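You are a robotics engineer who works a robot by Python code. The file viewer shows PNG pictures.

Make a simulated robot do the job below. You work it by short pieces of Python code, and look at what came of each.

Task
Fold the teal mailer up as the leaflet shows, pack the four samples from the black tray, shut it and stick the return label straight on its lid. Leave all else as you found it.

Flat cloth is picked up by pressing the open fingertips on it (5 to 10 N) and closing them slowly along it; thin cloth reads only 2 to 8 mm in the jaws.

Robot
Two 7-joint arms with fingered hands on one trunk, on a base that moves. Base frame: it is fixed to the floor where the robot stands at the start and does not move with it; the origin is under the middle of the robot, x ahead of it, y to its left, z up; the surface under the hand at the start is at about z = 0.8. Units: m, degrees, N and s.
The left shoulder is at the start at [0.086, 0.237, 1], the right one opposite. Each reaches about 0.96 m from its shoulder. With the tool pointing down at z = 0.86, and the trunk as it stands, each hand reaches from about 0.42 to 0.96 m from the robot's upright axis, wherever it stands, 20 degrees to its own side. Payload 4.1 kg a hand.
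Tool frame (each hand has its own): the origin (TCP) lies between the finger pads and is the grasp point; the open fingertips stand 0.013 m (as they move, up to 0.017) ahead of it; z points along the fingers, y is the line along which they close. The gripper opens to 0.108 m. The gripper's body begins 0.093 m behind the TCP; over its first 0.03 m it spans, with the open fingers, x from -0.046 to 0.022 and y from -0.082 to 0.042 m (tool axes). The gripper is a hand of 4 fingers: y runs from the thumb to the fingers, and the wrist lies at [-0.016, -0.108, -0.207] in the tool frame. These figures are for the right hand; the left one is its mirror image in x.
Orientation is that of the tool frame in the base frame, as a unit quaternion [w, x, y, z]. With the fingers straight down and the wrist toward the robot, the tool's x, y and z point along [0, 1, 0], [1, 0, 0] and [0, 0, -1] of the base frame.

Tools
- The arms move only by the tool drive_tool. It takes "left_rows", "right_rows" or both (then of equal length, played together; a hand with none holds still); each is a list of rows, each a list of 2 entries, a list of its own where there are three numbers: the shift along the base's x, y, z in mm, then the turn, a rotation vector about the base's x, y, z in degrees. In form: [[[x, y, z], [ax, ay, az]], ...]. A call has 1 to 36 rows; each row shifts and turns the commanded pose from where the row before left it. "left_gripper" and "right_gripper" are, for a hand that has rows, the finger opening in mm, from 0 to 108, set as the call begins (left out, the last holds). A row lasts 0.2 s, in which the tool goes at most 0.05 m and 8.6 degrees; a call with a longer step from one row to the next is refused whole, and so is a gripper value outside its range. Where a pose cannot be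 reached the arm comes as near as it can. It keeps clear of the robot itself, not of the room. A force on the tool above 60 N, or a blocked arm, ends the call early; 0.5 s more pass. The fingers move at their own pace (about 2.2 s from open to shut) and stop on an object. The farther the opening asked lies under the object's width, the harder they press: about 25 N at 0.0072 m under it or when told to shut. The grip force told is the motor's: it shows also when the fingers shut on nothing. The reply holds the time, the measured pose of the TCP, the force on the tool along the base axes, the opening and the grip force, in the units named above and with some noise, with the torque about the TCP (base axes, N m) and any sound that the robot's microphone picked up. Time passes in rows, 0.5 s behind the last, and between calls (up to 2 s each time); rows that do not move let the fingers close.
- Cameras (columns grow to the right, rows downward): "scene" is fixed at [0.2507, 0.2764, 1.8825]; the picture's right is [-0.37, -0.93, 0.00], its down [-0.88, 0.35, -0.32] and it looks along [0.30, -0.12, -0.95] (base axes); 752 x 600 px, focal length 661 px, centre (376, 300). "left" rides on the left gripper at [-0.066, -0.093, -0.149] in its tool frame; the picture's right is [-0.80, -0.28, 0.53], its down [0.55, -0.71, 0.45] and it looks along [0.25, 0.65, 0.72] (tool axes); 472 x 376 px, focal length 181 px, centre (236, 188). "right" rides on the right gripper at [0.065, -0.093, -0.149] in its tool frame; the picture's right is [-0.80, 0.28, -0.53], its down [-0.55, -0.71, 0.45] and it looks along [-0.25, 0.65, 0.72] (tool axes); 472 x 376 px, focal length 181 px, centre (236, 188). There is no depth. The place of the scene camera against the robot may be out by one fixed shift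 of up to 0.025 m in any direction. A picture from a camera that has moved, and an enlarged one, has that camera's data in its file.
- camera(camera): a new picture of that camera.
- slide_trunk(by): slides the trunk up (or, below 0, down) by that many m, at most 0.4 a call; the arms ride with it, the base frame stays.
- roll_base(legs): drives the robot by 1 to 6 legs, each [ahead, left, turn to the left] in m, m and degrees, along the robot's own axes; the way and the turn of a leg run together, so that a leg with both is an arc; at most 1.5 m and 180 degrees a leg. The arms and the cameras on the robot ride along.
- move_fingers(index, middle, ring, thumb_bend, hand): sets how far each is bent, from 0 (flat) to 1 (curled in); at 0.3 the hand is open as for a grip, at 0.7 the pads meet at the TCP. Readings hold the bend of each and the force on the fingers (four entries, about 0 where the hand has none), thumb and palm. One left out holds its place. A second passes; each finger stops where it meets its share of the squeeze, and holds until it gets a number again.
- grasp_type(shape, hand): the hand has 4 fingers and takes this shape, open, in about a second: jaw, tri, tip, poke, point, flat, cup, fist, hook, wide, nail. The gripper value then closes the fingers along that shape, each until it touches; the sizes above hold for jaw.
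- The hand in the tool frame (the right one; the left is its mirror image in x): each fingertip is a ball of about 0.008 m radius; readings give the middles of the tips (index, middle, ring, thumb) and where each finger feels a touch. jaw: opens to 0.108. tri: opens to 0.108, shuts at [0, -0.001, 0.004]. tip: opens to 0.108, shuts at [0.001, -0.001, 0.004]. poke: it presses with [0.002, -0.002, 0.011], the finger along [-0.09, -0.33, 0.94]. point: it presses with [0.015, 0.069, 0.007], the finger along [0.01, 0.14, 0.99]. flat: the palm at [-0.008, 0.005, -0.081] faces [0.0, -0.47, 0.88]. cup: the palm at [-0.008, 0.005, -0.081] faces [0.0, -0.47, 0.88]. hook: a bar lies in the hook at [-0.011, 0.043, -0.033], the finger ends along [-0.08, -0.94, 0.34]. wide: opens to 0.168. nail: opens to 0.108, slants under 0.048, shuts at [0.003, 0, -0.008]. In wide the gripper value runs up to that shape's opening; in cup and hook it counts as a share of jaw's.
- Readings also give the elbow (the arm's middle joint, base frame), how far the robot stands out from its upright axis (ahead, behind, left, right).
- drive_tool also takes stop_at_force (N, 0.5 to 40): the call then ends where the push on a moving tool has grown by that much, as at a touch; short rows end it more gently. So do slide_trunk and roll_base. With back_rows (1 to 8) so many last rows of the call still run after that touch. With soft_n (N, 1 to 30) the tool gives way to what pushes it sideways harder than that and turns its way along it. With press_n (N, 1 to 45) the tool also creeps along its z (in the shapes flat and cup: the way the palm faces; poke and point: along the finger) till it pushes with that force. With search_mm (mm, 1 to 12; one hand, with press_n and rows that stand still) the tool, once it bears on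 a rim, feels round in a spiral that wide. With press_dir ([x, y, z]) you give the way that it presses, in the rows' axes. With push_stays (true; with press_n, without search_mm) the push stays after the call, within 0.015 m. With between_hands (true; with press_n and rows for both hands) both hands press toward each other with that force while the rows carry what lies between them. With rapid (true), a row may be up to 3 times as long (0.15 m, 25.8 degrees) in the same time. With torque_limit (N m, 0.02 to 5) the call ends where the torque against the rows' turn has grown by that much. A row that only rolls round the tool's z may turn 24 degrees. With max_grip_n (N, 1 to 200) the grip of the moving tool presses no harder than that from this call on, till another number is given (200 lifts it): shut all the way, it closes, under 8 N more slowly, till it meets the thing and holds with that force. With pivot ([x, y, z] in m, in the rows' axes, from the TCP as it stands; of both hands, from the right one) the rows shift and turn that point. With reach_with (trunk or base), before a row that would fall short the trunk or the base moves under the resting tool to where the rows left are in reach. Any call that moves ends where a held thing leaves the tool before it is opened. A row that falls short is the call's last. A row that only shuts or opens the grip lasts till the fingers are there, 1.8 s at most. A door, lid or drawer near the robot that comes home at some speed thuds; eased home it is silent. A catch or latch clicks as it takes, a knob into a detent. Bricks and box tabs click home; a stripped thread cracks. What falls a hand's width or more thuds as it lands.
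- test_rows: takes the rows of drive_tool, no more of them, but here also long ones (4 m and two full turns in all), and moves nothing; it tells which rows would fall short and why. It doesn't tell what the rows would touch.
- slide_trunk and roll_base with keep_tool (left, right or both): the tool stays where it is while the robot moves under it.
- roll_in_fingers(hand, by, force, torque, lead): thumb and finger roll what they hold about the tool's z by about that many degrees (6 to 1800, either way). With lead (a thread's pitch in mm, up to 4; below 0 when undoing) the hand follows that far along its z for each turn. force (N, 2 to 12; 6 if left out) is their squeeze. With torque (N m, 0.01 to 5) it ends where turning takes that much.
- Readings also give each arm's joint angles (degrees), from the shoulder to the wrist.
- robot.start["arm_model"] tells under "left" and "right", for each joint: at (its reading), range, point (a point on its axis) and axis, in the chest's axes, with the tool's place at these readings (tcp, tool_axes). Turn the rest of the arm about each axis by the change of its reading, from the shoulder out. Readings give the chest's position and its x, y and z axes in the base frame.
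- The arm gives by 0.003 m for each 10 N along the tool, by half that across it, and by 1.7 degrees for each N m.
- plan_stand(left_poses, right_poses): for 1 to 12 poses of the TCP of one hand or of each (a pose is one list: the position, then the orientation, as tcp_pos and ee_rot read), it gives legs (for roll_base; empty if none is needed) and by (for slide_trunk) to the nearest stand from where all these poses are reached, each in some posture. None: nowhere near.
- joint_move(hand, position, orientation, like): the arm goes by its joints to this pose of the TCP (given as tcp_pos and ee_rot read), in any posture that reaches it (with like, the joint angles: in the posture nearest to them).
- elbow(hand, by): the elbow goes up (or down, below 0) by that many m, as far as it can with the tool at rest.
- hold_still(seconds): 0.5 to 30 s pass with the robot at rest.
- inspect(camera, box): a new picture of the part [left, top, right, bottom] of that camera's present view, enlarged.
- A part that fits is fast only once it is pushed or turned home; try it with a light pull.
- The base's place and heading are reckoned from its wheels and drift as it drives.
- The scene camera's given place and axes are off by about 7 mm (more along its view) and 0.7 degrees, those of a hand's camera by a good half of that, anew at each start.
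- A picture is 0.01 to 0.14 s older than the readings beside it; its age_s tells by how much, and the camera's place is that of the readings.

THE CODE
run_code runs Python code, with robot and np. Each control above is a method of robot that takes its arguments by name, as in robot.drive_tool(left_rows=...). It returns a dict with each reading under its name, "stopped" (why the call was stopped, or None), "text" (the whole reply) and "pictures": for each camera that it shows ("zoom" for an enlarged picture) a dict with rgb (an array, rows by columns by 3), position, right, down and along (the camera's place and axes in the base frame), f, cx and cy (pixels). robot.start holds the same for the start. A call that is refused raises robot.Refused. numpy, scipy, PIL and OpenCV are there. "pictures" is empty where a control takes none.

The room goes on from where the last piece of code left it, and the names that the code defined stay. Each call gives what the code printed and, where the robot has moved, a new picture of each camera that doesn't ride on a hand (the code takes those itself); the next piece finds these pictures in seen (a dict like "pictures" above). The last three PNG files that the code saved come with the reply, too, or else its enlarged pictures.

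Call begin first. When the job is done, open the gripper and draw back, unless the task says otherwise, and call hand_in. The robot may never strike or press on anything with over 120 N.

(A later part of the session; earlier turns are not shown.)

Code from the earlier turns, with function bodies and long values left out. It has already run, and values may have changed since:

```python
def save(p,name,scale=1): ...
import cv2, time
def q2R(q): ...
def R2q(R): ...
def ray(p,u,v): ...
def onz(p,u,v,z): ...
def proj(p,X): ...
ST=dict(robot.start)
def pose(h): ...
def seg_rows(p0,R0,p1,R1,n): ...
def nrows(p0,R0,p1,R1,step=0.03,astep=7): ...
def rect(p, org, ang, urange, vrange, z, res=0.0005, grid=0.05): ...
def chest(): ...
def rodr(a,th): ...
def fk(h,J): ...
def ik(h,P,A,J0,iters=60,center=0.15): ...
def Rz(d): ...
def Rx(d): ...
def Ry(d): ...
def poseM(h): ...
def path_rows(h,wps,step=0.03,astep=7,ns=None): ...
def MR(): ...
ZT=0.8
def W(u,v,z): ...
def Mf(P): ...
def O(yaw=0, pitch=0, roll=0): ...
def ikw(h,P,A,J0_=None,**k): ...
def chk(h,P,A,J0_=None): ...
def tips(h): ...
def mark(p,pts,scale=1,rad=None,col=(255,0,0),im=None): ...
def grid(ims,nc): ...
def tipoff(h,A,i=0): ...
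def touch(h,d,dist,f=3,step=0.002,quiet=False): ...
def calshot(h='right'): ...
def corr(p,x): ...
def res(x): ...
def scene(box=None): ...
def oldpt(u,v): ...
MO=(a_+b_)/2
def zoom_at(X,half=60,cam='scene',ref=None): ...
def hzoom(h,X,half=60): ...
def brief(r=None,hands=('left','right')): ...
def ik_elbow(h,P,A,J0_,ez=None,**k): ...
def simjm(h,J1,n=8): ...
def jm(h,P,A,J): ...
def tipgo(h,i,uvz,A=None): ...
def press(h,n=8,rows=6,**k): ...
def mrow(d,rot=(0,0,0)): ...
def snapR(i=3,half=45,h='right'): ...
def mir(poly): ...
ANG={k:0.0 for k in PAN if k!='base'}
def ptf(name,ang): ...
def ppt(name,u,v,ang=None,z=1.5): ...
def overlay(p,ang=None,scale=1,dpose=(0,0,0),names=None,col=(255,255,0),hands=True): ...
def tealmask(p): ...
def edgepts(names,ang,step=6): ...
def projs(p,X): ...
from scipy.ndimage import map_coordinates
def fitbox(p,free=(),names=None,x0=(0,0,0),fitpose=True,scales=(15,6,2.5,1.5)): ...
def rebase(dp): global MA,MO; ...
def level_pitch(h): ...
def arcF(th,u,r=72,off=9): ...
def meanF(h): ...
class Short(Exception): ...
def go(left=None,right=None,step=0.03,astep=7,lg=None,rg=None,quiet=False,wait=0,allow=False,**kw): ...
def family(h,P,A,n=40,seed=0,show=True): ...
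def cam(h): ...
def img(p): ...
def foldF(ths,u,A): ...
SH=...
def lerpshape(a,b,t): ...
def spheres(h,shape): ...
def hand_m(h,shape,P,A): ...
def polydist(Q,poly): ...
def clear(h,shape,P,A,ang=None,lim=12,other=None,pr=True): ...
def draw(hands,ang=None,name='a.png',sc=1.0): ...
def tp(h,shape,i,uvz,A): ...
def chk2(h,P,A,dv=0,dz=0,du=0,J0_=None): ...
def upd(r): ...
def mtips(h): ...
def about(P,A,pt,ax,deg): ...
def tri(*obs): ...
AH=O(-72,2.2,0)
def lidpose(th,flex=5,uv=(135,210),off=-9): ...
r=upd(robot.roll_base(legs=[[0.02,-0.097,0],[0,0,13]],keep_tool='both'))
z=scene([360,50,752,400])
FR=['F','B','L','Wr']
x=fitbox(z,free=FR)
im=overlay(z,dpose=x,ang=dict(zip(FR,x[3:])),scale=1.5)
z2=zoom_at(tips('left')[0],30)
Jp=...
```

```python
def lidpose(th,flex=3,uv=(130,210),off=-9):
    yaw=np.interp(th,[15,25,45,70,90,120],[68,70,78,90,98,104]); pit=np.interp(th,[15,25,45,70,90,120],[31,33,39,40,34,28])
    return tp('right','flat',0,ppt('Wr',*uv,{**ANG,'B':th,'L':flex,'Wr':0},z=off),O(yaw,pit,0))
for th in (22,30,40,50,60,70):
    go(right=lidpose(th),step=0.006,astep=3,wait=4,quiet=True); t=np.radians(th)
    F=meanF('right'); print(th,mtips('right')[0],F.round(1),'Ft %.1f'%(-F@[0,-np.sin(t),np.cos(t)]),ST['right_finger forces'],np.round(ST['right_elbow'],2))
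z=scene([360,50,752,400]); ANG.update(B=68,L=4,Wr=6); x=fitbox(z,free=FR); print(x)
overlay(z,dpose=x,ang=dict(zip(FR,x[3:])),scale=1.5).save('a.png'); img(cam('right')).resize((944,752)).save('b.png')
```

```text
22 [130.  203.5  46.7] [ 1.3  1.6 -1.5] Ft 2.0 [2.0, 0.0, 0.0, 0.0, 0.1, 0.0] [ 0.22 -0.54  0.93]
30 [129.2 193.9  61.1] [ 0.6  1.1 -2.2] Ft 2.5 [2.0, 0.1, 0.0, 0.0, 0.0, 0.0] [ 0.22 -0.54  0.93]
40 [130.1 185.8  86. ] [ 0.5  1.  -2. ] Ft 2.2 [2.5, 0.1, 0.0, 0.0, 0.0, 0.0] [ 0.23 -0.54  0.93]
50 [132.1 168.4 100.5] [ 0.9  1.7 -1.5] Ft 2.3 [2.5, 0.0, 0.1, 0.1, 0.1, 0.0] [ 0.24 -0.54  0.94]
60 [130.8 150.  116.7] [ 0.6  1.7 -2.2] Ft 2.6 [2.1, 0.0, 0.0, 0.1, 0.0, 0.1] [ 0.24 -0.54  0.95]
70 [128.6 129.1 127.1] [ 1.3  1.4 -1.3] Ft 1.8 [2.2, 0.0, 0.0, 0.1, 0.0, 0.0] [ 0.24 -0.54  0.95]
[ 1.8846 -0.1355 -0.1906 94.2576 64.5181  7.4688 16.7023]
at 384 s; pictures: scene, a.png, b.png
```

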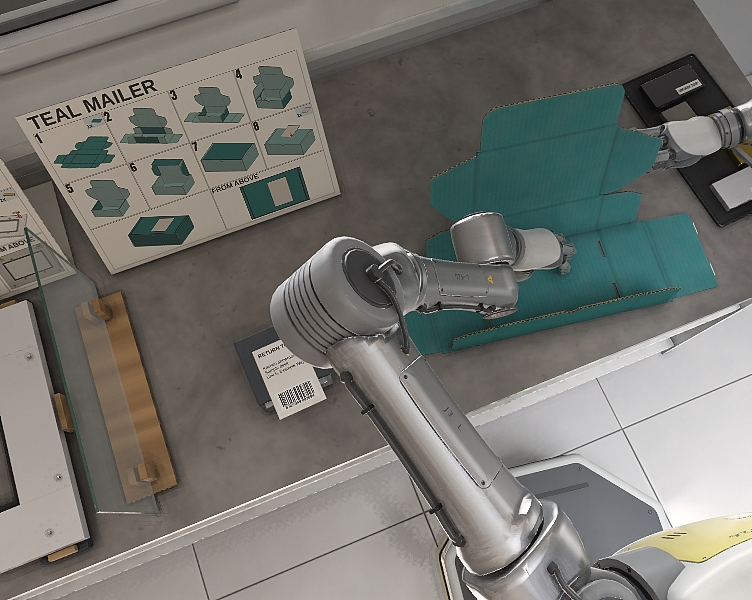

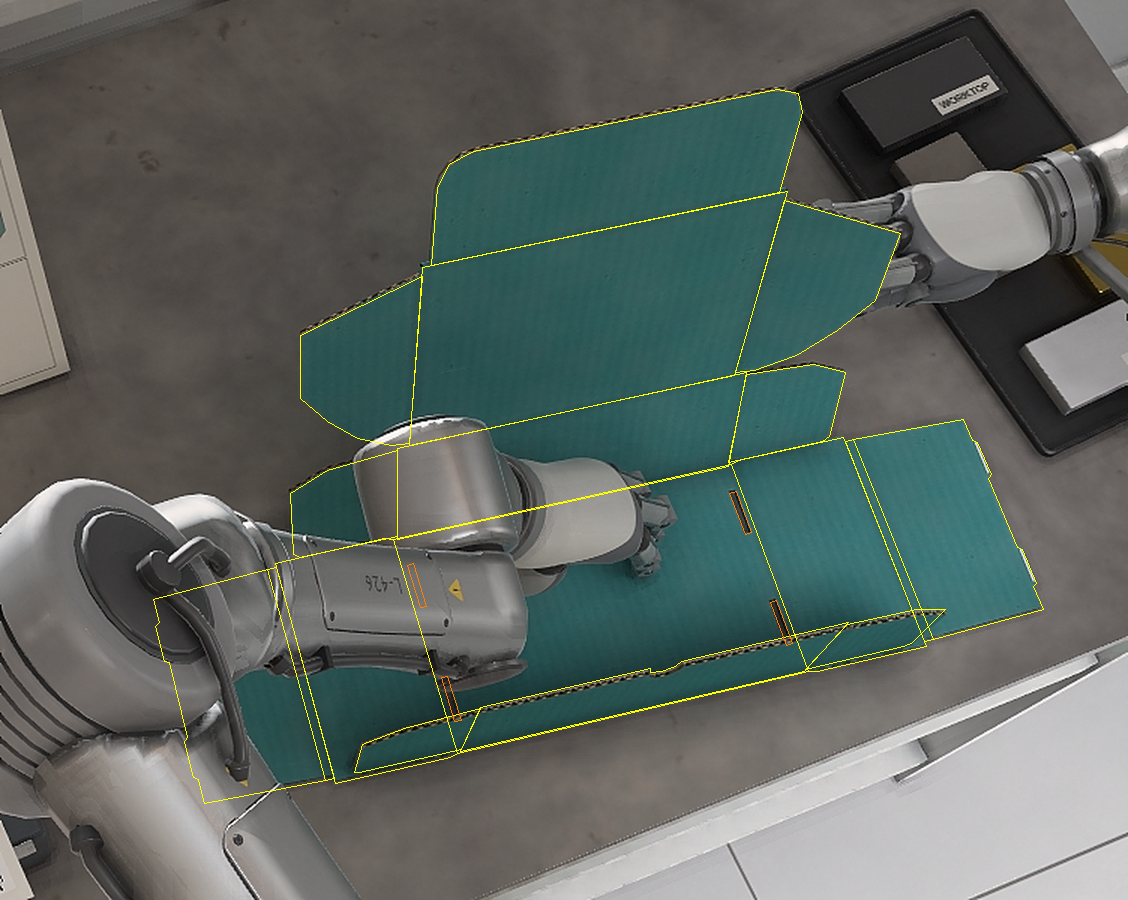

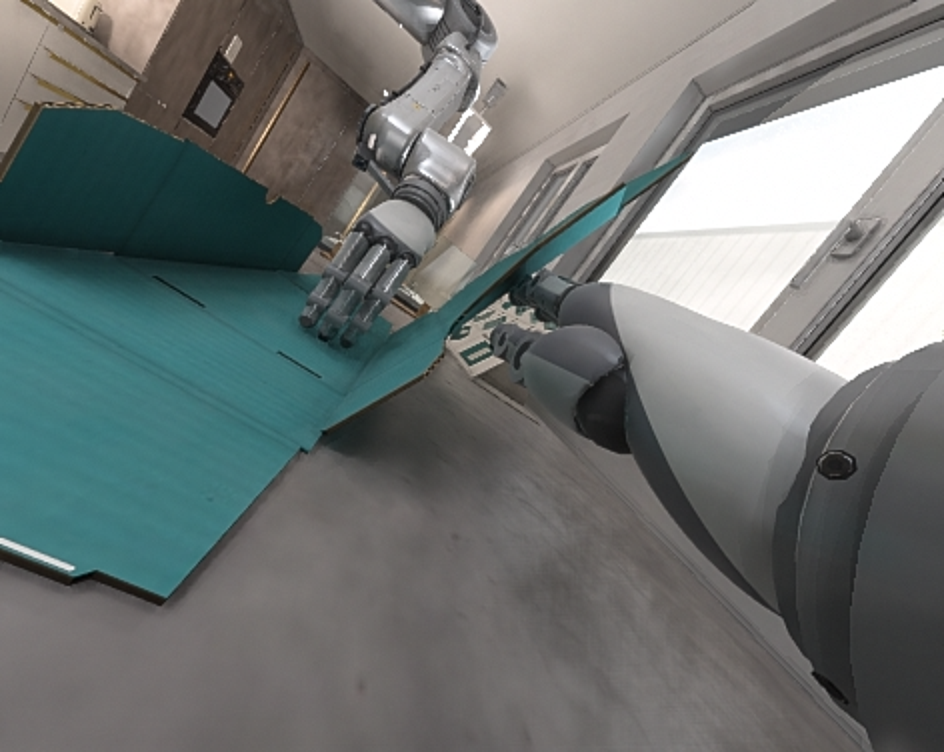

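```python
go(right=lidpose(81,uv=(110,210)),step=0.006,astep=3,wait=4)
go(right=[lidpose(t,uv=(100,205)) for t in(65,52,42)],step=0.008,astep=3,wait=4)
HLP=(W(-246,0,15),O(0,1.5,0)); chk('left',*HLP)
for B in (110,120): clear('left','jaw',*HLP,ang={'B':B,'L':8,'Wr':6},lim=15)
go(left=(W(-35,5,70),None),step=0.02)
go(left=[(W(-150,0,110),O(-55,0,0)),(W(-246,0,70),O(0,1.5,0))],lg=100)
z=scene([360,50,752,400]); ANG.update(B=46,L=0,Wr=6); x=fitbox(z,free=FR); print(x)
overlay(z,dpose=x,ang=dict(zip(FR,x[3:])),scale=1.5).save('a.png')
```

```text
R tcp [179.5 123.3  51.3] F [ 4.7  1.2 -0.9] op 0.0002 g 0.0 ff [5.9, 0.1, 0.1, 0.0, 0.0, 0.1] J [44, 38, -23, 72, 121, -80, -74] el [ 0.24 -0.55  0.96]
R tcp [165.5 174.9  -3. ] F [ 0.1  0.2 -0. ] op 0.1038 g 0.1 ff [0.1, 0.0, 0.0, 0.0, 0.0, 0.0] J [40, 34, -23, 71, 112, -63, -71] el [ 0.23 -0.53  0.93]
left J [ 38  73 -66 135  22 -70  84] err 0.0000 margin 9 elbow [0.28 0.46 1.06] wrist [-262. -119.  220.]
left {'Il:itip': 2, 'Il:r': 11, 'Il:m': 7, 'Il:mtip': 2, 'Il:ttip': 1, 'Il:t': 7, 'Il:i': 7, 'Il:rtip': 6, 'table:ttip': 4}
left {'Il:itip': 2, 'Il:r': 11, 'Il:m': 7, 'Il:mtip': 2, 'Il:ttip': 1, 'Il:t': 7, 'Il:i': 7, 'Il:rtip': 6, 'table:ttip': 4}
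L tcp [-34.2   4.   61.9] F [0.  0.5 0.3] op 0.1061 g 0.0 ff [0.0, 0.0, 0.0, 0.1, 0.0, 0.0] J [112, 48, -135, 122, 77, 5, 14] el [0.42 0.23 1.33]
L tcp [-247.5   -1.3   69.2] F [ 0.1 -0.2 -0.6] op 0.1019 g 0.0 ff [0.0, 0.2, 0.0, 0.1, 0.0, 0.0] J [72, 82, -100, 140, 24, -62, 99] el [0.31 0.45 1.2 ]
[-0.622   4.2888  1.7925 91.7645 45.4525  2.0503 13.7876]
at 398 s; pictures: scene, a.png
```

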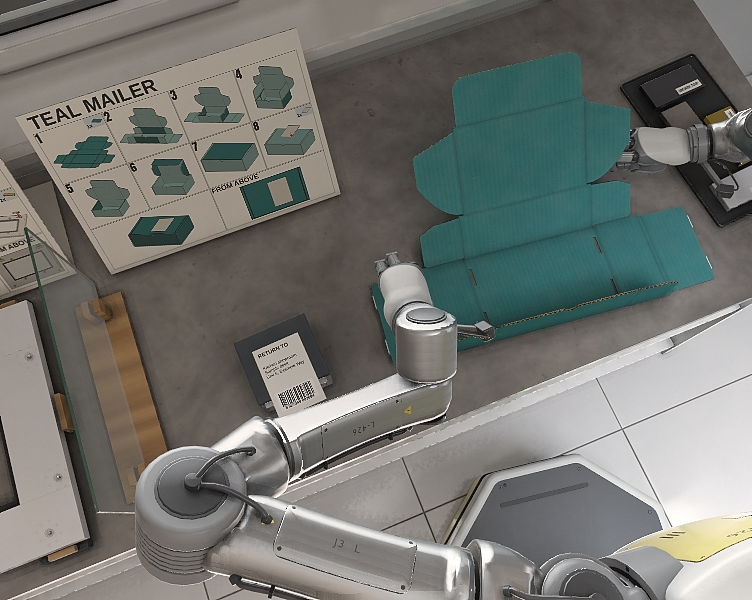

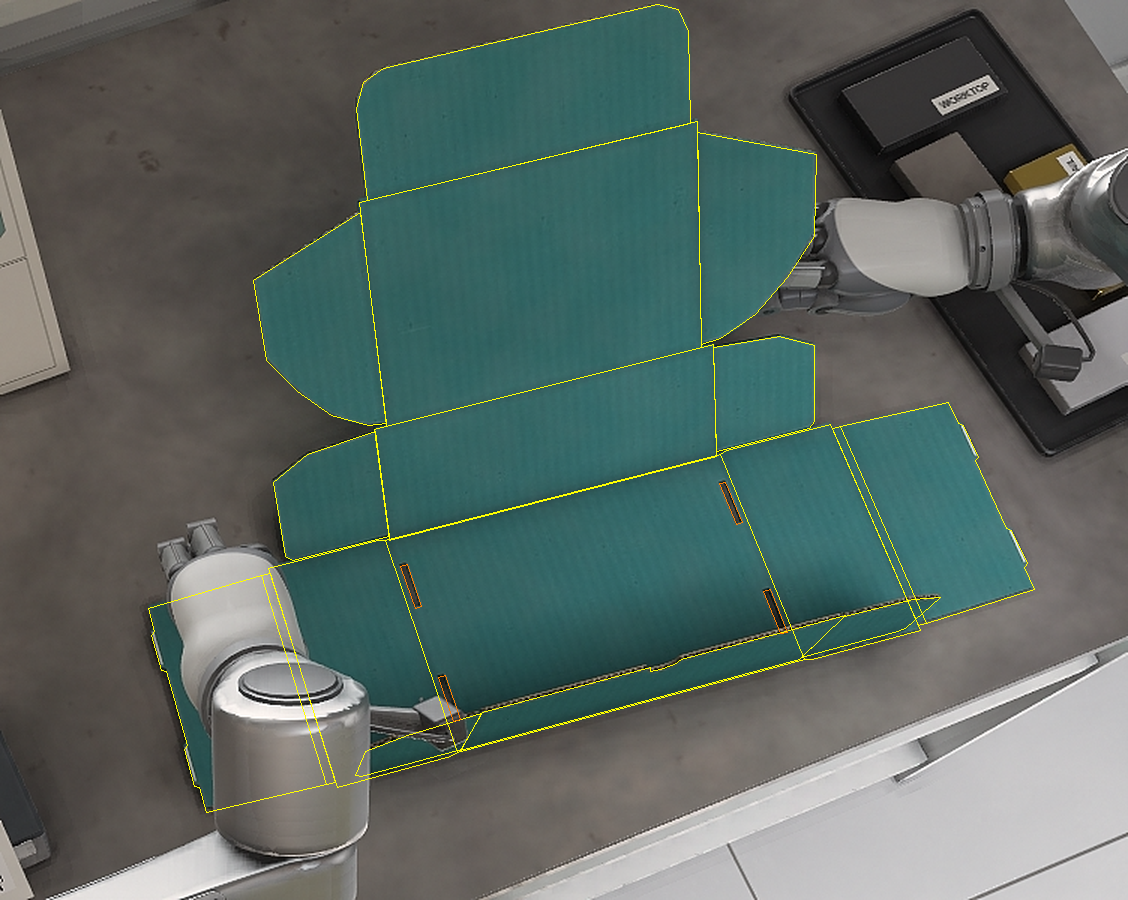

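```python
rebase(x); ANG.update(F=92,B=45,L=2,Wr=13)
go(left=(W(-244,0,24),O(0,1.5,0)),quiet=True); touch('left',[0,0,-1],0.02,f=3,quiet=True); press('left',28,rows=10); print(mtips('left'))
def lidgo(ths,uv=(98,205),**k):
    for th in ths:
        go(right=lidpose(th,uv=uv),step=0.006,astep=3,wait=4,quiet=True); t=np.radians(th)
        F=meanF('right'); print(th,mtips('right')[0],F.round(1),'Ft %.1f'%(-F@[0,-np.sin(t),np.cos(t)]),ST['right_finger forces'],np.round(ST['right_elbow'],2))
lidgo((50,65,80,92,102))
z=scene([360,50,752,400]); ANG.update(B=98,L=7); x=fitbox(z,free=FR); print(x)
overlay(z,dpose=x,ang=dict(zip(FR,x[3:])),scale=1.5).save('a.png'); img(cam('right')).resize((944,752)).save('b.png')
```

```text
frame [ 0.4946 -0.1258  0.    ] -6.5332919198397255
L tcp [-242.3    1.9   14. ] F [-3.1 -0.3 24.6] op 0.0997 g 0.1 ff [0.0, 13.3, 0.0, 0.1, 16.1, 0.1] J [66, 77, -101, 135, 16, -62, 104] el [0.33 0.44 1.16]
[[-233.8   59.9   11.5]
 [-252.    59.6   11.8]
 [-269.4   60.7   15.5]
 [-249.5  -57.2   10.3]]
50 [ 98.8 165.5  98.1] [ 0.2  0.  -0.2] Ft 0.1 [0.2, 0.0, 0.0, 0.1, 0.1, 0.0] [ 0.26 -0.52  0.94]
65 [ 99.8 139.  116.7] [ 0.   0.7 -0.6] Ft 0.9 [0.9, 0.0, 0.0, 0.1, 0.1, 0.1] [ 0.27 -0.51  0.95]
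80 [ 96.7 107.4 127.2] [ 0.1  1.3 -0.6] Ft 1.3 [1.2, 0.0, 0.0, 0.1, 0.0, 0.0] [ 0.26 -0.53  0.95]
92 [ 97.8  79.2 138.8] [ 0.   1.5 -0.5] Ft 1.5 [1.5, 0.0, 0.0, 0.0, 0.0, 0.0] [ 0.26 -0.54  0.96]
102 [ 99.7  57.9 129.8] [-0.2  1.3  1. ] Ft 1.4 [1.5, 0.0, 0.0, 0.0, 0.0, 0.1] [ 0.25 -0.54  0.96]
[ 2.676  -1.4035 -0.1553 94.2052 74.0758 37.4046 30.9308]
at 414 s; pictures: scene, a.png, b.png
```

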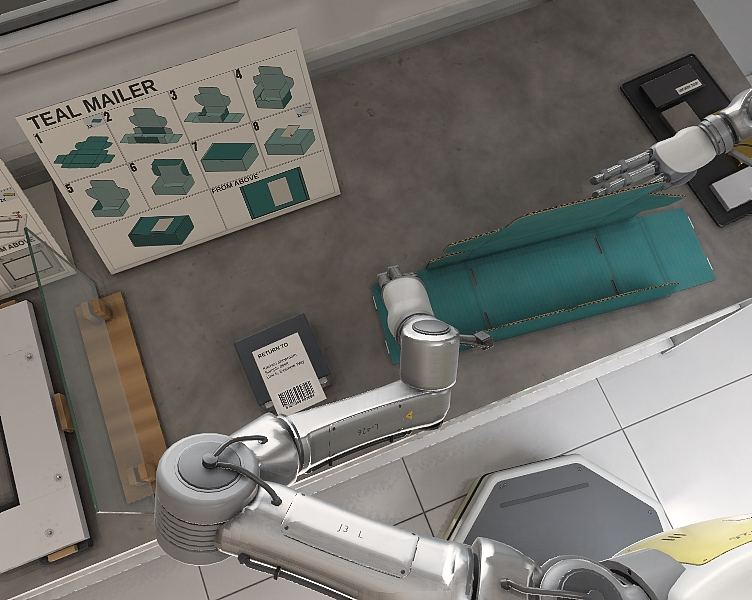

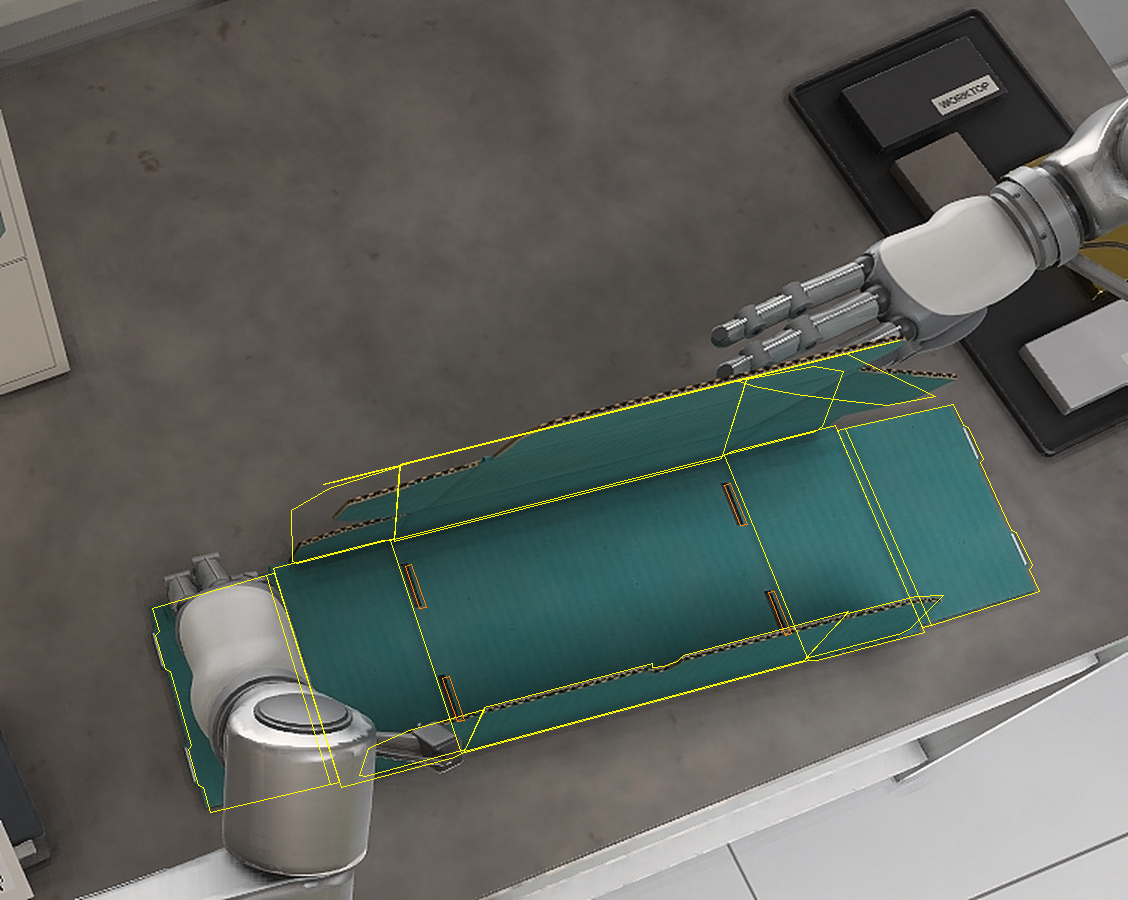

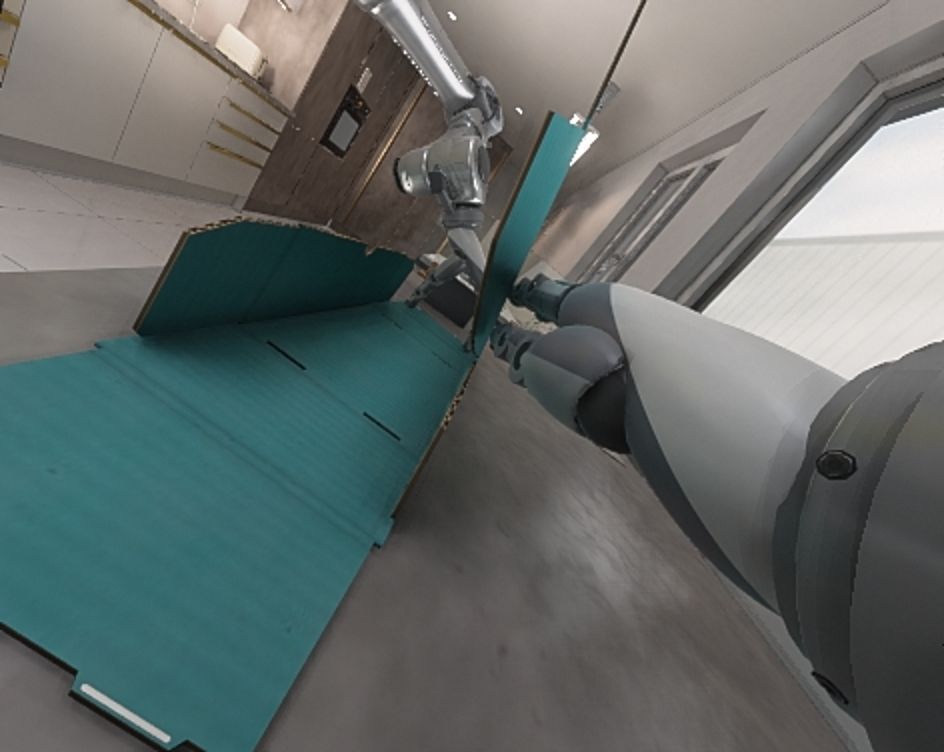

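```python
lidgo((112,122)); upd(robot.hold_still(seconds=1.5))
pr=cam('right'); overlay(pr,ang=dict(B=119,L=6,Wr=13),scale=2).save('b.png')
lidgo((105,90,75))
upd(robot.hold_still(seconds=2))
z=scene([360,50,752,400]); ANG.update(B=86,L=1,Wr=13); x=fitbox(z,free=FR,scales=(6,2.5,1.5)); print(x)
overlay(z,dpose=x,ang=dict(zip(FR,x[3:])),scale=1.5).save('a.png'); overlay(cam('right'),dpose=x,ang=dict(zip(FR,x[3:])),scale=2).save('c.png')
```

```text
112 [ 96.1  34.2 125.7] [ 0.1  1.1 -0.2] Ft 0.9 [1.2, 0.0, 0.0, 0.0, 0.0, 0.1] [ 0.24 -0.55  0.96]
122 [ 99.   15.2 118.2] [-0.2  0.9  0.9] Ft 1.3 [1.4, 0.0, 0.0, 0.0, 0.1, 0.1] [ 0.23 -0.56  0.96]
105 [ 97.4  52.5 126.3] [-0.2  0.5  0.2] Ft 0.5 [0.6, 0.0, 0.1, 0.0, 0.0, 0.1] [ 0.25 -0.55  0.96]
90 [ 98.8  83.4 132.5] [-0.1  0.3 -0.1] Ft 0.3 [0.2, 0.0, 0.0, 0.0, 0.0, 0.1] [ 0.26 -0.53  0.96]
75 [ 98.9 118.5 124.5] [ 0.2 -0.1 -0.4] Ft 0.0 [0.0, 0.0, 0.1, 0.0, 0.1, 0.0] [ 0.26 -0.52  0.95]
[ 0.2076 -1.5011 -0.233  94.2406 85.6147  2.8726 12.2153]
at 428 s; pictures: scene, b.png, a.png, c.png
```

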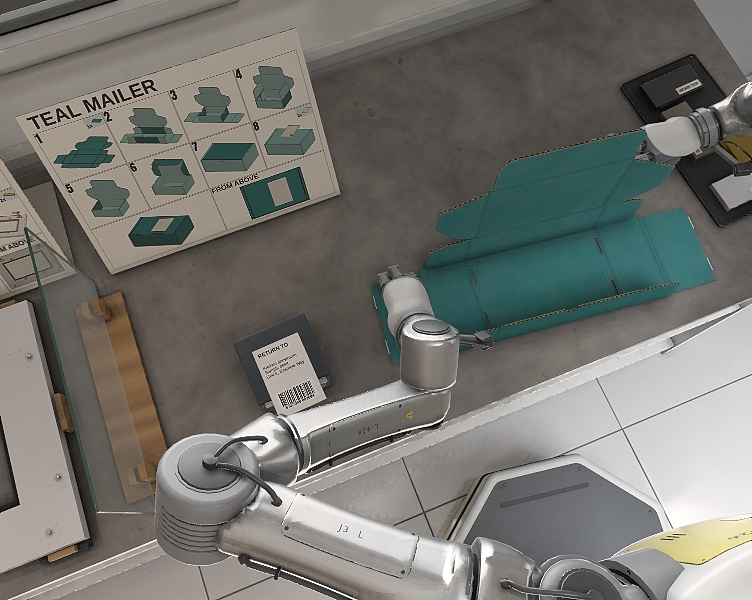

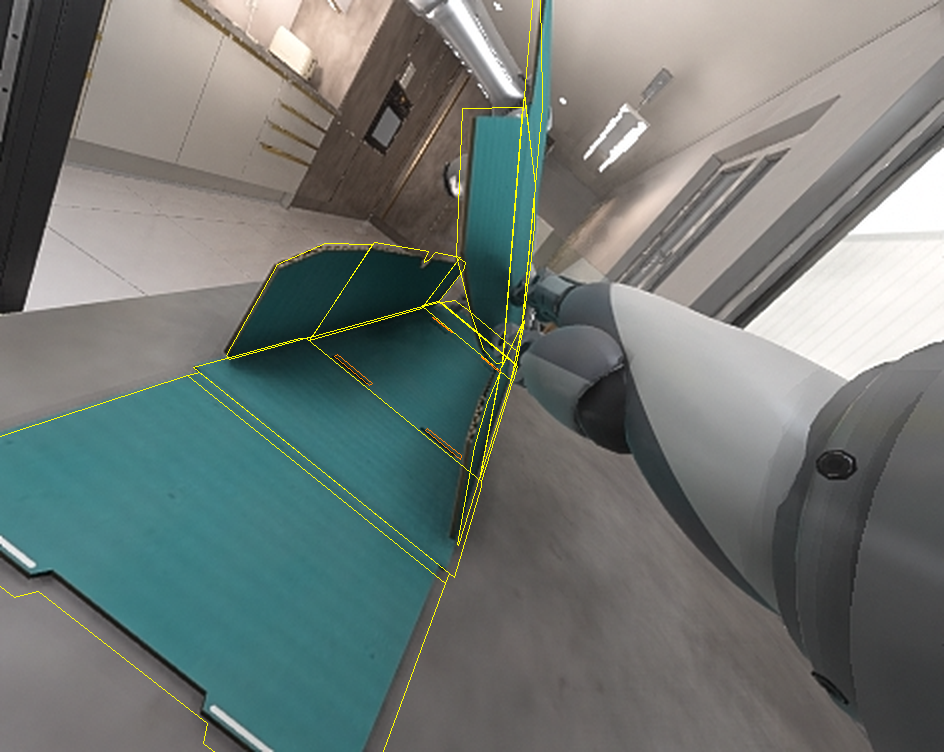

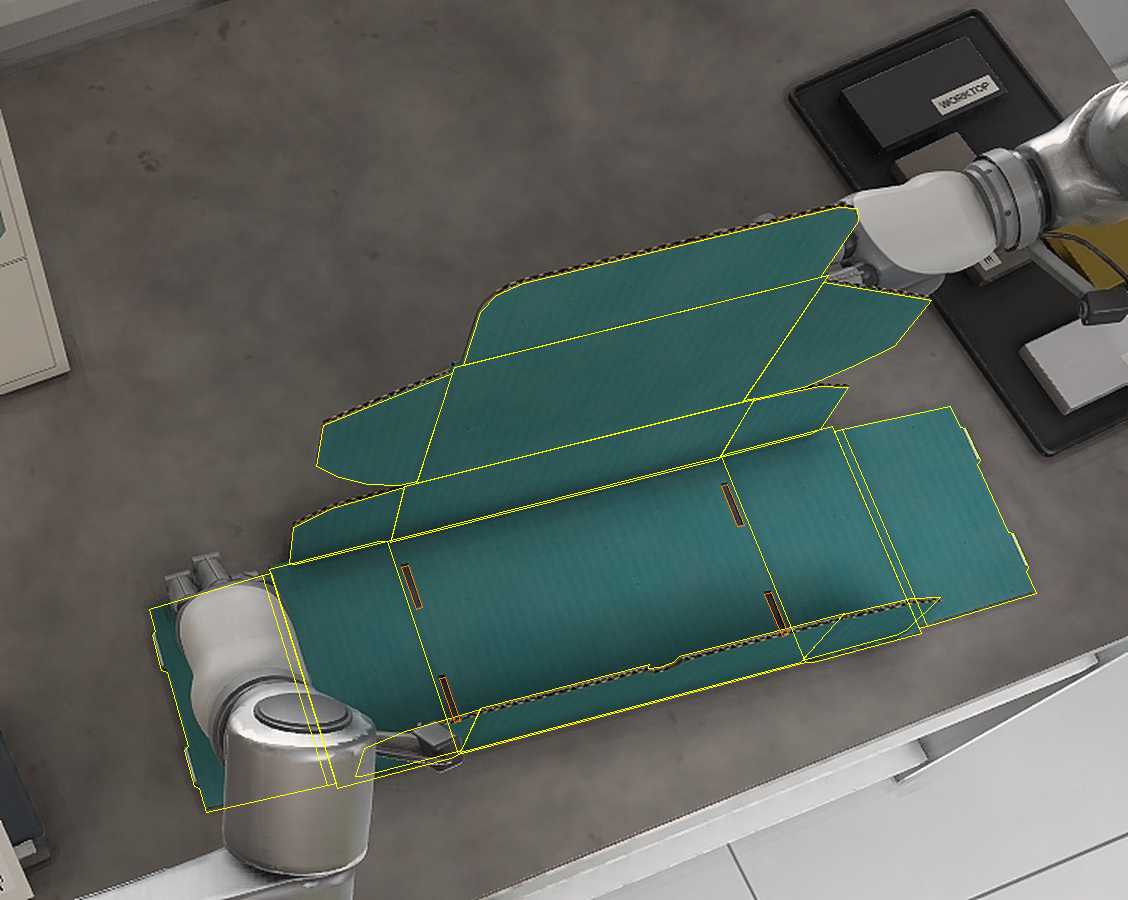

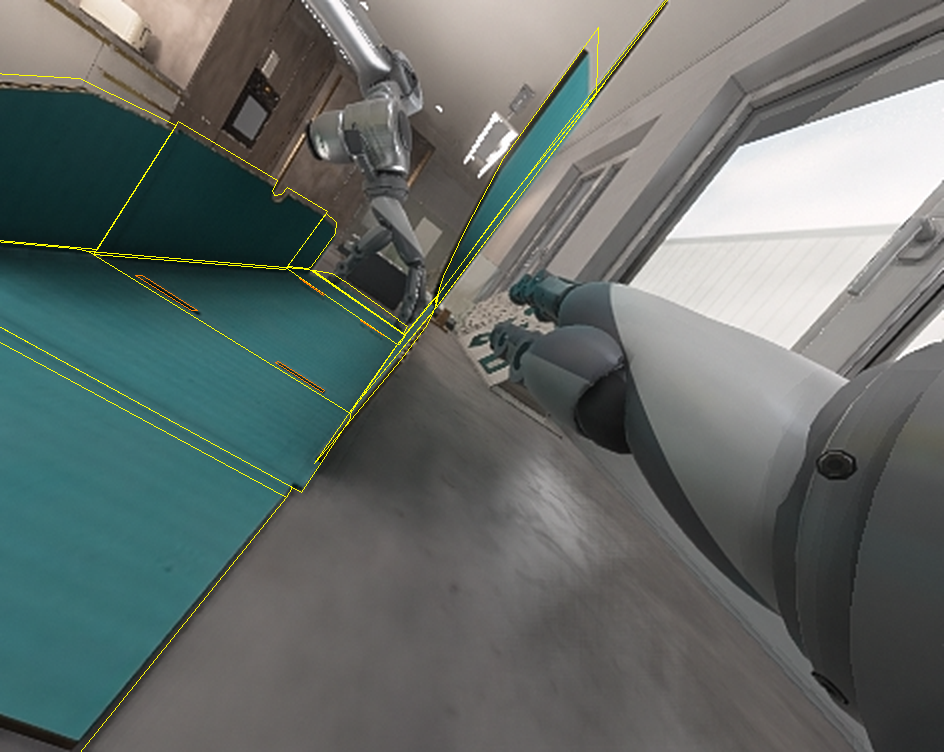

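```python
rebase(x); ANG.update(F=93.5,B=85.5,L=3,Wr=12)
P,A=poseM('right')
go(right=[(P+MR()@[0.10,0.01,0.02],A),(W(310,40,120),O(85,15,0))])
upd(robot.grasp_type(shape='point',hand='right')); upd(robot.move_fingers(index=0.0,hand='right')); upd(robot.hold_still(seconds=2)); print(ST['right_fingertips'],ST['right_bend'])
SH['pt2']=dict(SH['point']); SH['pt2']['i']=SH['flat']['i']; SH['pt2']['x']=(13,-11,-26,11)
HLB=(W(-75,-12,15),O(-85,2.2,0)); clear('left','jaw',*HLB,lim=25); chk('left',*HLB)
def earpose(h,e,phi,zz=32,r=52,pit=12):
    s=1 if e[-1]=='r' else -1; f=-1 if e[1]=='F' else 1
    X=ppt(e,s*(118+r),f*(76.5+zz),{**ANG,e:phi},z=-7.5)
    yaw=np.interp(phi,[-10,0,90,130],[45,45,80,95]) if f<0 else np.interp(phi,[-10,0,60,90,130],[118,118,100,88,75])
    return tp(h,'pt2',0,X,O(s*yaw,pit,0))
for e in('EFr','EBr'):
    Jp=ST['right_joint angles']
    for phi in(-8,0,30,60,90,110,128):
        print(e,phi,end=' '); clear('right','pt2',*earpose('right',e,phi),ang={e:phi,**({'EFr':90} if e=='EBr' else {})},lim=6,other=('left','jaw',*HLB))
        if phi in(-8,128): Jp=chk('right',*earpose('right',e,phi),Jp)
```

```text
frame [ 0.4931 -0.1258  0.    ] -6.7662661226763845
R tcp [310.4  41.5 122.6] F [ 0.5  0.7 -0.7] op 0.1034 g 0.1 ff [0.0, 0.0, 0.0, 0.0, 0.0, 0.0] J [38, 62, -21, 101, 114, -77, -52] el [ 0.15 -0.65  1.03]
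[[0.0126, 0.104, -0.0261], [-0.0113, -0.0072, -0.0564], [-0.0267, -0.011, -0.0672], [0.0108, 0.0357, -0.0303]] [0.0, 0.96, 1.0, 1.0]
left {'base:itip': 3, 'base:r': 12, 'base:m': 8, 'base:mtip': 3, 'base:ttip': 9, 'base:t': 12, 'base:i': 8, 'base:rtip': 7, 'Sl:ttip': 0, 'Sl:t': 6, 'table:ttip': 3}
left J [  98   56 -134  116   24    6   52] err 0.0000 margin 13 elbow [0.42 0.3  1.26] wrist [-198.   -6.  218.]
EFr -8 right {'EFr:itip': 0, 'EFr:i': 2, 'other:itip/m': 178}
right J [ 13  82 -61 142   6 -27  50] err 0.0000 margin 2 elbow [-0.01 -0.7   1.07] wrist [ 366. -247.  168.]
EFr 0 right {'EFr:itip': 0, 'EFr:i': 2, 'other:itip/m': 176}
EFr 30 right {'EFr:itip': 0, 'EFr:i': 2, 'other:itip/m': 163}
EFr 60 right {'EFr:itip': 0, 'EFr:i': 3, 'other:itip/m': 141}
EFr 90 right {'EFr:itip': 0, 'EFr:i': 3, 'other:itip/m': 114}
EFr 110 right {'EFr:itip': 0, 'EFr:i': 2, 'other:itip/m': 97}
EFr 128 right {'EFr:itip': 0, 'EFr:i': 2, 'other:itip/m': 83}
right J [ 58  62 -84  89 -40  46  87] err 0.0000 margin 55 elbow [ 0.21 -0.63  1.08] wrist [340.  19. 165.]
EBr -8 right {'EBr:itip': 0, 'EBr:i': 1, 'other:itip/r': 173}
right J [  65   26  -30   32   94 -106 -105] err 0.0108 margin 9 elbow [ 0.34 -0.45  1.04] wrist [375. 227. 172.]
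EBr 0 right {'EBr:itip': 0, 'EBr:i': 1, 'other:itip/r': 172}
EBr 30 right {'EBr:itip': 0, 'EBr:i': 2, 'other:itip/m': 161}
EBr 60 right {'EBr:itip': 0, 'EBr:i': 2, 'other:itip/m': 140}
EBr 90 right {'EBr:itip': 0, 'EBr:i': 3, 'other:itip/m': 113}
EBr 110 right {'EBr:itip': 0, 'EBr:i': 3, 'other:itip/m': 95}
EBr 128 right {'EBr:itip': 0, 'EBr:i': 3, 'other:itip/m': 82}
right J [ 31  52 -36 112  86 -58 -33] err 0.0000 margin 32 elbow [ 0.14 -0.62  0.95] wrist [342.  -1. 171.]
at 436 s; pictures: scene
```

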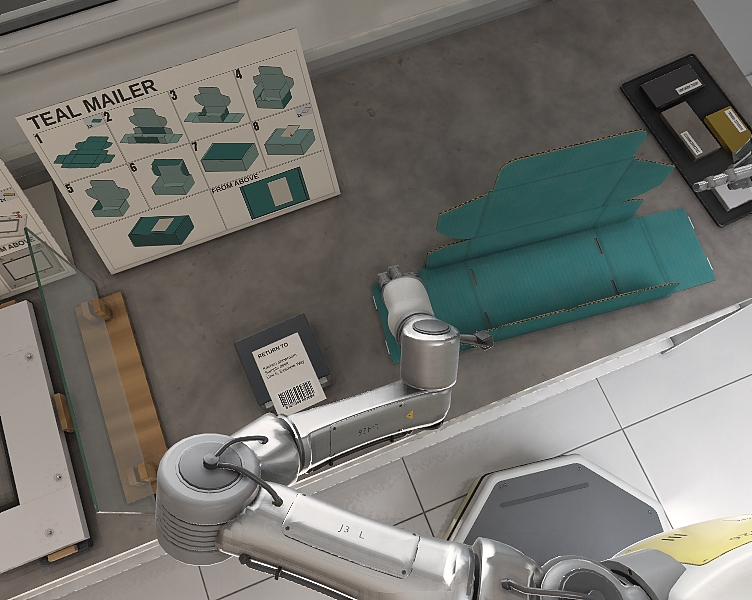

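```python
go(left=(W(-244,0,70),None),step=0.02,quiet=True)
r=upd(robot.elbow(hand='left',by=-0.07)); brief(r,('left',))
go(left=[(W(-200,-10,110),O(-50,0,0)),(W(-120,-12,110),O(-85,2.2,0)),(W(-75,-12,60),O(-85,2.2,0))],lg=108)
go(left=(W(-75,-12,23),HLB[1]),quiet=True); touch('left',[0,0,-1],0.02,f=3,quiet=True); press('left',22,rows=10)
A=O(80,-22,0)
for v in(-50,-70,-85): clear('right','pt2',*tp('right','pt2',0,(80,v,72),A),ang={'F':np.interp(v,[-85,-62],[74,93])},lim=10,other=('left','jaw',*HLB))
chk('right',*tp('right','pt2',0,(80,-70,72),A))
```

```text
L tcp [-245.2    0.3   56.4] F [ 0.1  0.4 -0.6] op 0.1009 g 0.0 ff [0.0, 0.0, 0.1, 0.1, 0.1, 0.1] J [51, 78, -75, 140, 27, -70, 91] el [0.3  0.46 1.12]
L tcp [-75.6 -12.8  60.1] F [-0.2  0.8  0.4] op 0.1053 g 0.1 ff [0.0, 0.1, 0.0, 0.0, 0.0, 0.1] J [73, 65, -83, 127, 85, -36, -8] el [0.39 0.38 1.16]
L tcp [-75.1 -12.4  13.6] F [-3.  -0.8 19.9] op 0.1024 g 0.1 ff [0.0, 10.7, 0.0, 0.0, 12.3, 0.1] J [68, 62, -85, 124, 80, -34, -8] el [0.39 0.37 1.13]
right {'other:itip/m': 81}
right {'F:itip': 2, 'F:i': 2, 'other:itip/m': 94}
right {'F:itip': 2, 'F:i': 3, 'other:itip/m': 104}
right J [ 73  64 -74 135  84 -68   3] err 0.0000 margin 9 elbow [ 0.23 -0.63  1.16] wrist [215. -64. 323.]
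at 447 s; pictures: scene
```

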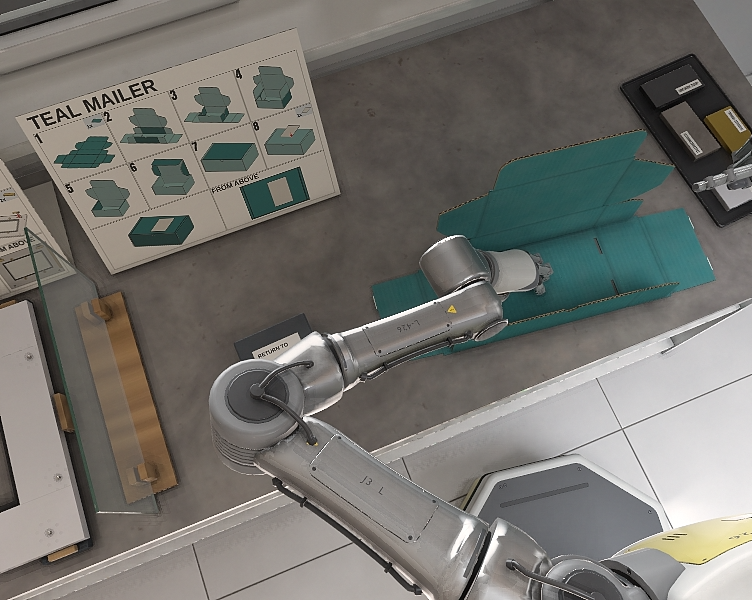

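```python
def brown(p):
    a=p['rgb'].astype(float); b=(a[...,0]-a[...,2])/(a[...,0]+a[...,2]+20); return cv2.GaussianBlur(np.clip(b-0.06,0,0.3),(0,0),1.2)
def eang(p,name,a,b,rng=15,hinge=None,c=None):
    hinge=hinge or name; B=brown(p); best=[]; c=ANG[hinge] if c is None else c
    for th in np.arange(c-rng,c+rng,0.25):
        an={**ANG,hinge:th}; pa,pb=ppt(name,*a,an),ppt(name,*b,an); Q=pa+(pb-pa)*np.linspace(0,1,80)[:,None]
        cc=projs(p,MO+Q@MR().T/1000+[0,0,ZT]); best.append((map_coordinates(B,[cc[:,1],cc[:,0]],order=1).mean(),th))
    s,th=max(best); return round(th,1),round(s,3)
BX=[400,170,700,370]
def measF(): return eang(scene(BX),'F',(-100,-158),(60,-158))
print(measF(),eang(scene(BX),'EBl',(-120,156),(-165,152),hinge='B'))
go(right=[tp('right','pt2',0,(150,-30,130),A),tp('right','pt2',0,(80,-50,110),A),tp('right','pt2',0,(80,-50,72),A)])
def pushF(th):
    X=ppt('F',80,-147,{**ANG,'F':th},z=10.5)
    go(right=tp('right','pt2',0,X,A),step=0.005,wait=5,quiet=True); print(th,meanF('right').round(1),ST['right_finger forces'],measF())
    go(right=tp('right','pt2',0,(80,-50,72),A),step=0.008,wait=3,quiet=True); print('rest',measF())
pushF(80)
```

```text
(np.float64(93.8), np.float64(0.108)) (np.float64(85.0), np.float64(0.002))
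R tcp [187.4 -55.7  87.5] F [-0.   0.2  0.3] op 0.0533 g 0.1 ff [0.0, 0.0, 0.1, 0.0, 0.0, 0.1] J [53, 54, -48, 131, 81, -89, -1] el [ 0.23 -0.61  1.05]
80 [0.1 0.2 0. ] [0.2, 0.0, 0.0, 0.0, 0.0, 0.0] (np.float64(83.5), np.float64(0.129))
rest (np.float64(85.0), np.float64(0.127))
at 455 s; pictures: scene, 414_zoom.png, 417_zoom.png, 419_zoom.png
```

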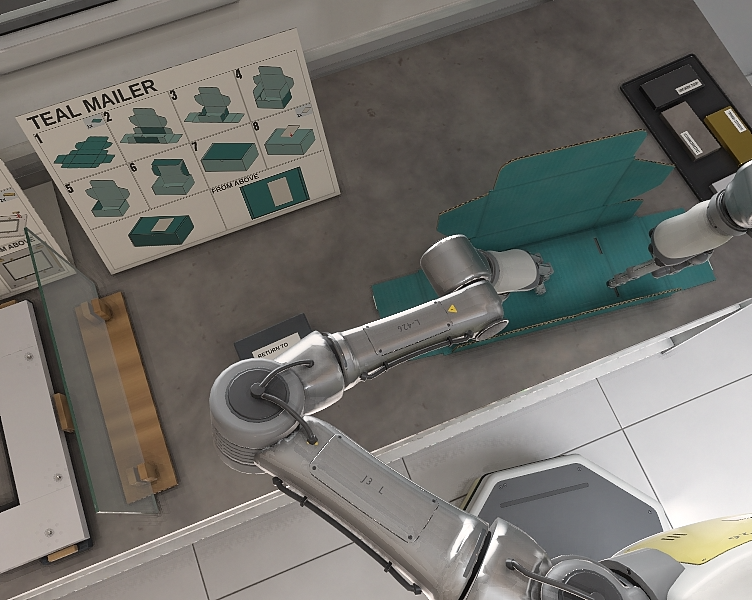

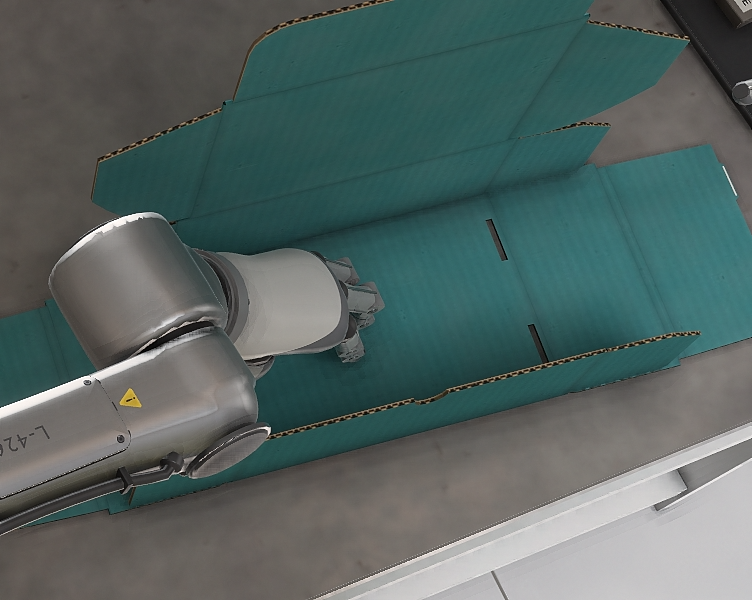

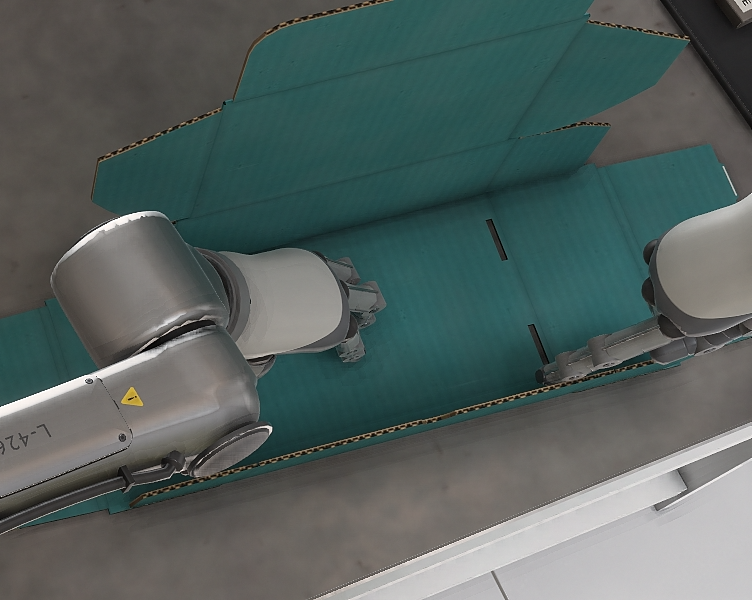

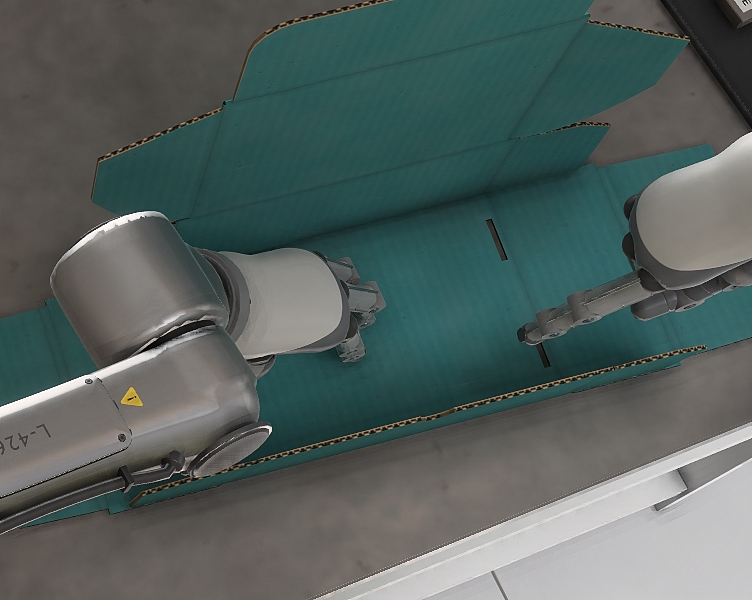

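```python
ANG['F']=87
def earpose(h,e,phi,zz=30,r=54,pit=12):
    s=1 if e[-1]=='r' else -1; f=-1 if e[1]=='F' else 1
    wall='F' if f<0 else 'B'
    X=ppt(e,s*(118+r),f*(76.5+zz),{**ANG,e:phi,wall:np.interp(phi,[0,30],[ANG[wall],90])},z=-7.5)
    yaw=np.interp(phi,[-10,0,90,130],[60,60,84,95]) if f<0 else np.interp(phi,[-10,0,60,90,130],[112,112,100,88,75])
    return tp(h,'pt2',0,X,O(s*yaw,pit,0))
def eargo(h,e,phis,**k):
    for ph in phis:
        go(**{h:earpose(h,e,ph,**k)},step=0.005,astep=3,wait=3,quiet=True); print(ph,mtips(h)[0],meanF(h).round(1),ST[h+'_finger forces'])
P0,A0=earpose('right','EFr',-14)
go(right=[tp('right','pt2',0,(90,-50,115),A),(P0+[0,0,0.09],A0)])
go(right=(P0,A0),step=0.015)
eargo('right','EFr',(0,20,40,60,80,100,114,127))
save(scene(BX),'a.png',1.5)
eargo('right','EFr',(105,85,72))
save(scene(BX),'b.png',1.5)
z=scene(BX); print(measF(),eang(z,'EFr',(122,-155.7),(165,-152.5),rng=30,c=90))
```

```text
R tcp [ 255.9 -136.2   75.8] F [-0.5  0.1 -0.5] op 0.053 g 0.1 ff [0.0, 0.0, 0.0, 0.0, 0.0, 0.0] J [73, 97, -114, 143, 22, -6, 42] el [ 0.04 -0.69  1.23]
R tcp [ 258.5 -136.6  -17.6] F [ 0.1  0.4 -0.1] op 0.053 g 0.2 ff [0.1, 0.0, 0.0, 0.1, 0.0, 0.1] J [40, 88, -90, 133, 7, -6, 48] el [ 0.05 -0.7   1.14]
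0 [170.7 -87.5  29.9] [ 0.1 -0.2 -0. ] [0.1, 0.0, 0.0, 0.1, 0.0, 0.0]
20 [173.  -66.3  39.5] [ 0.2 -1.2 -0.4] [0.6, 0.0, 0.0, 0.0, 0.0, 0.0]
40 [161.4 -41.1  43.1] [ 0.6 -0.6  0.1] [0.9, 0.0, 0.0, 0.0, 0.0, 0.1]
60 [151.1 -28.8  40.2] [ 0.7 -0.6 -0. ] [1.0, 0.0, 0.1, 0.0, 0.1, 0.0]
80 [130.9 -15.9  40.9] [0.8 0.  0.2] [0.9, 0.0, 0.0, 0.0, 0.0, 0.0]
100 [115.5 -15.6  40.2] [ 1.2  0.3 -0. ] [0.8, 0.0, 0.1, 0.1, 0.1, 0.1]
114 [107.3 -26.2  24. ] [0.6 0.4 0.2] [0.9, 0.0, 0.1, 0.0, 0.0, 0.0]
127 [ 87.4 -36.1  42.2] [0.7 0.7 0.1] [1.2, 0.0, 0.0, 0.1, 0.0, 0.0]
105 [111.2 -23.8  30.7] [ 0.3 -0.3  0.1] [0.2, 0.0, 0.0, 0.0, 0.1, 0.0]
85 [132.7 -23.4  34.6] [-0.  -0.1  0.3] [0.0, 0.0, 0.0, 0.1, 0.0, 0.0]
72 [143.1 -26.5  32.3] [-0.1  0.5  0.2] [0.1, 0.0, 0.0, 0.0, 0.2, 0.0]
(np.float64(86.2), np.float64(0.125)) (np.float64(88.8), np.float64(0.101))
at 483 s; pictures: scene, a.png, b.png
```

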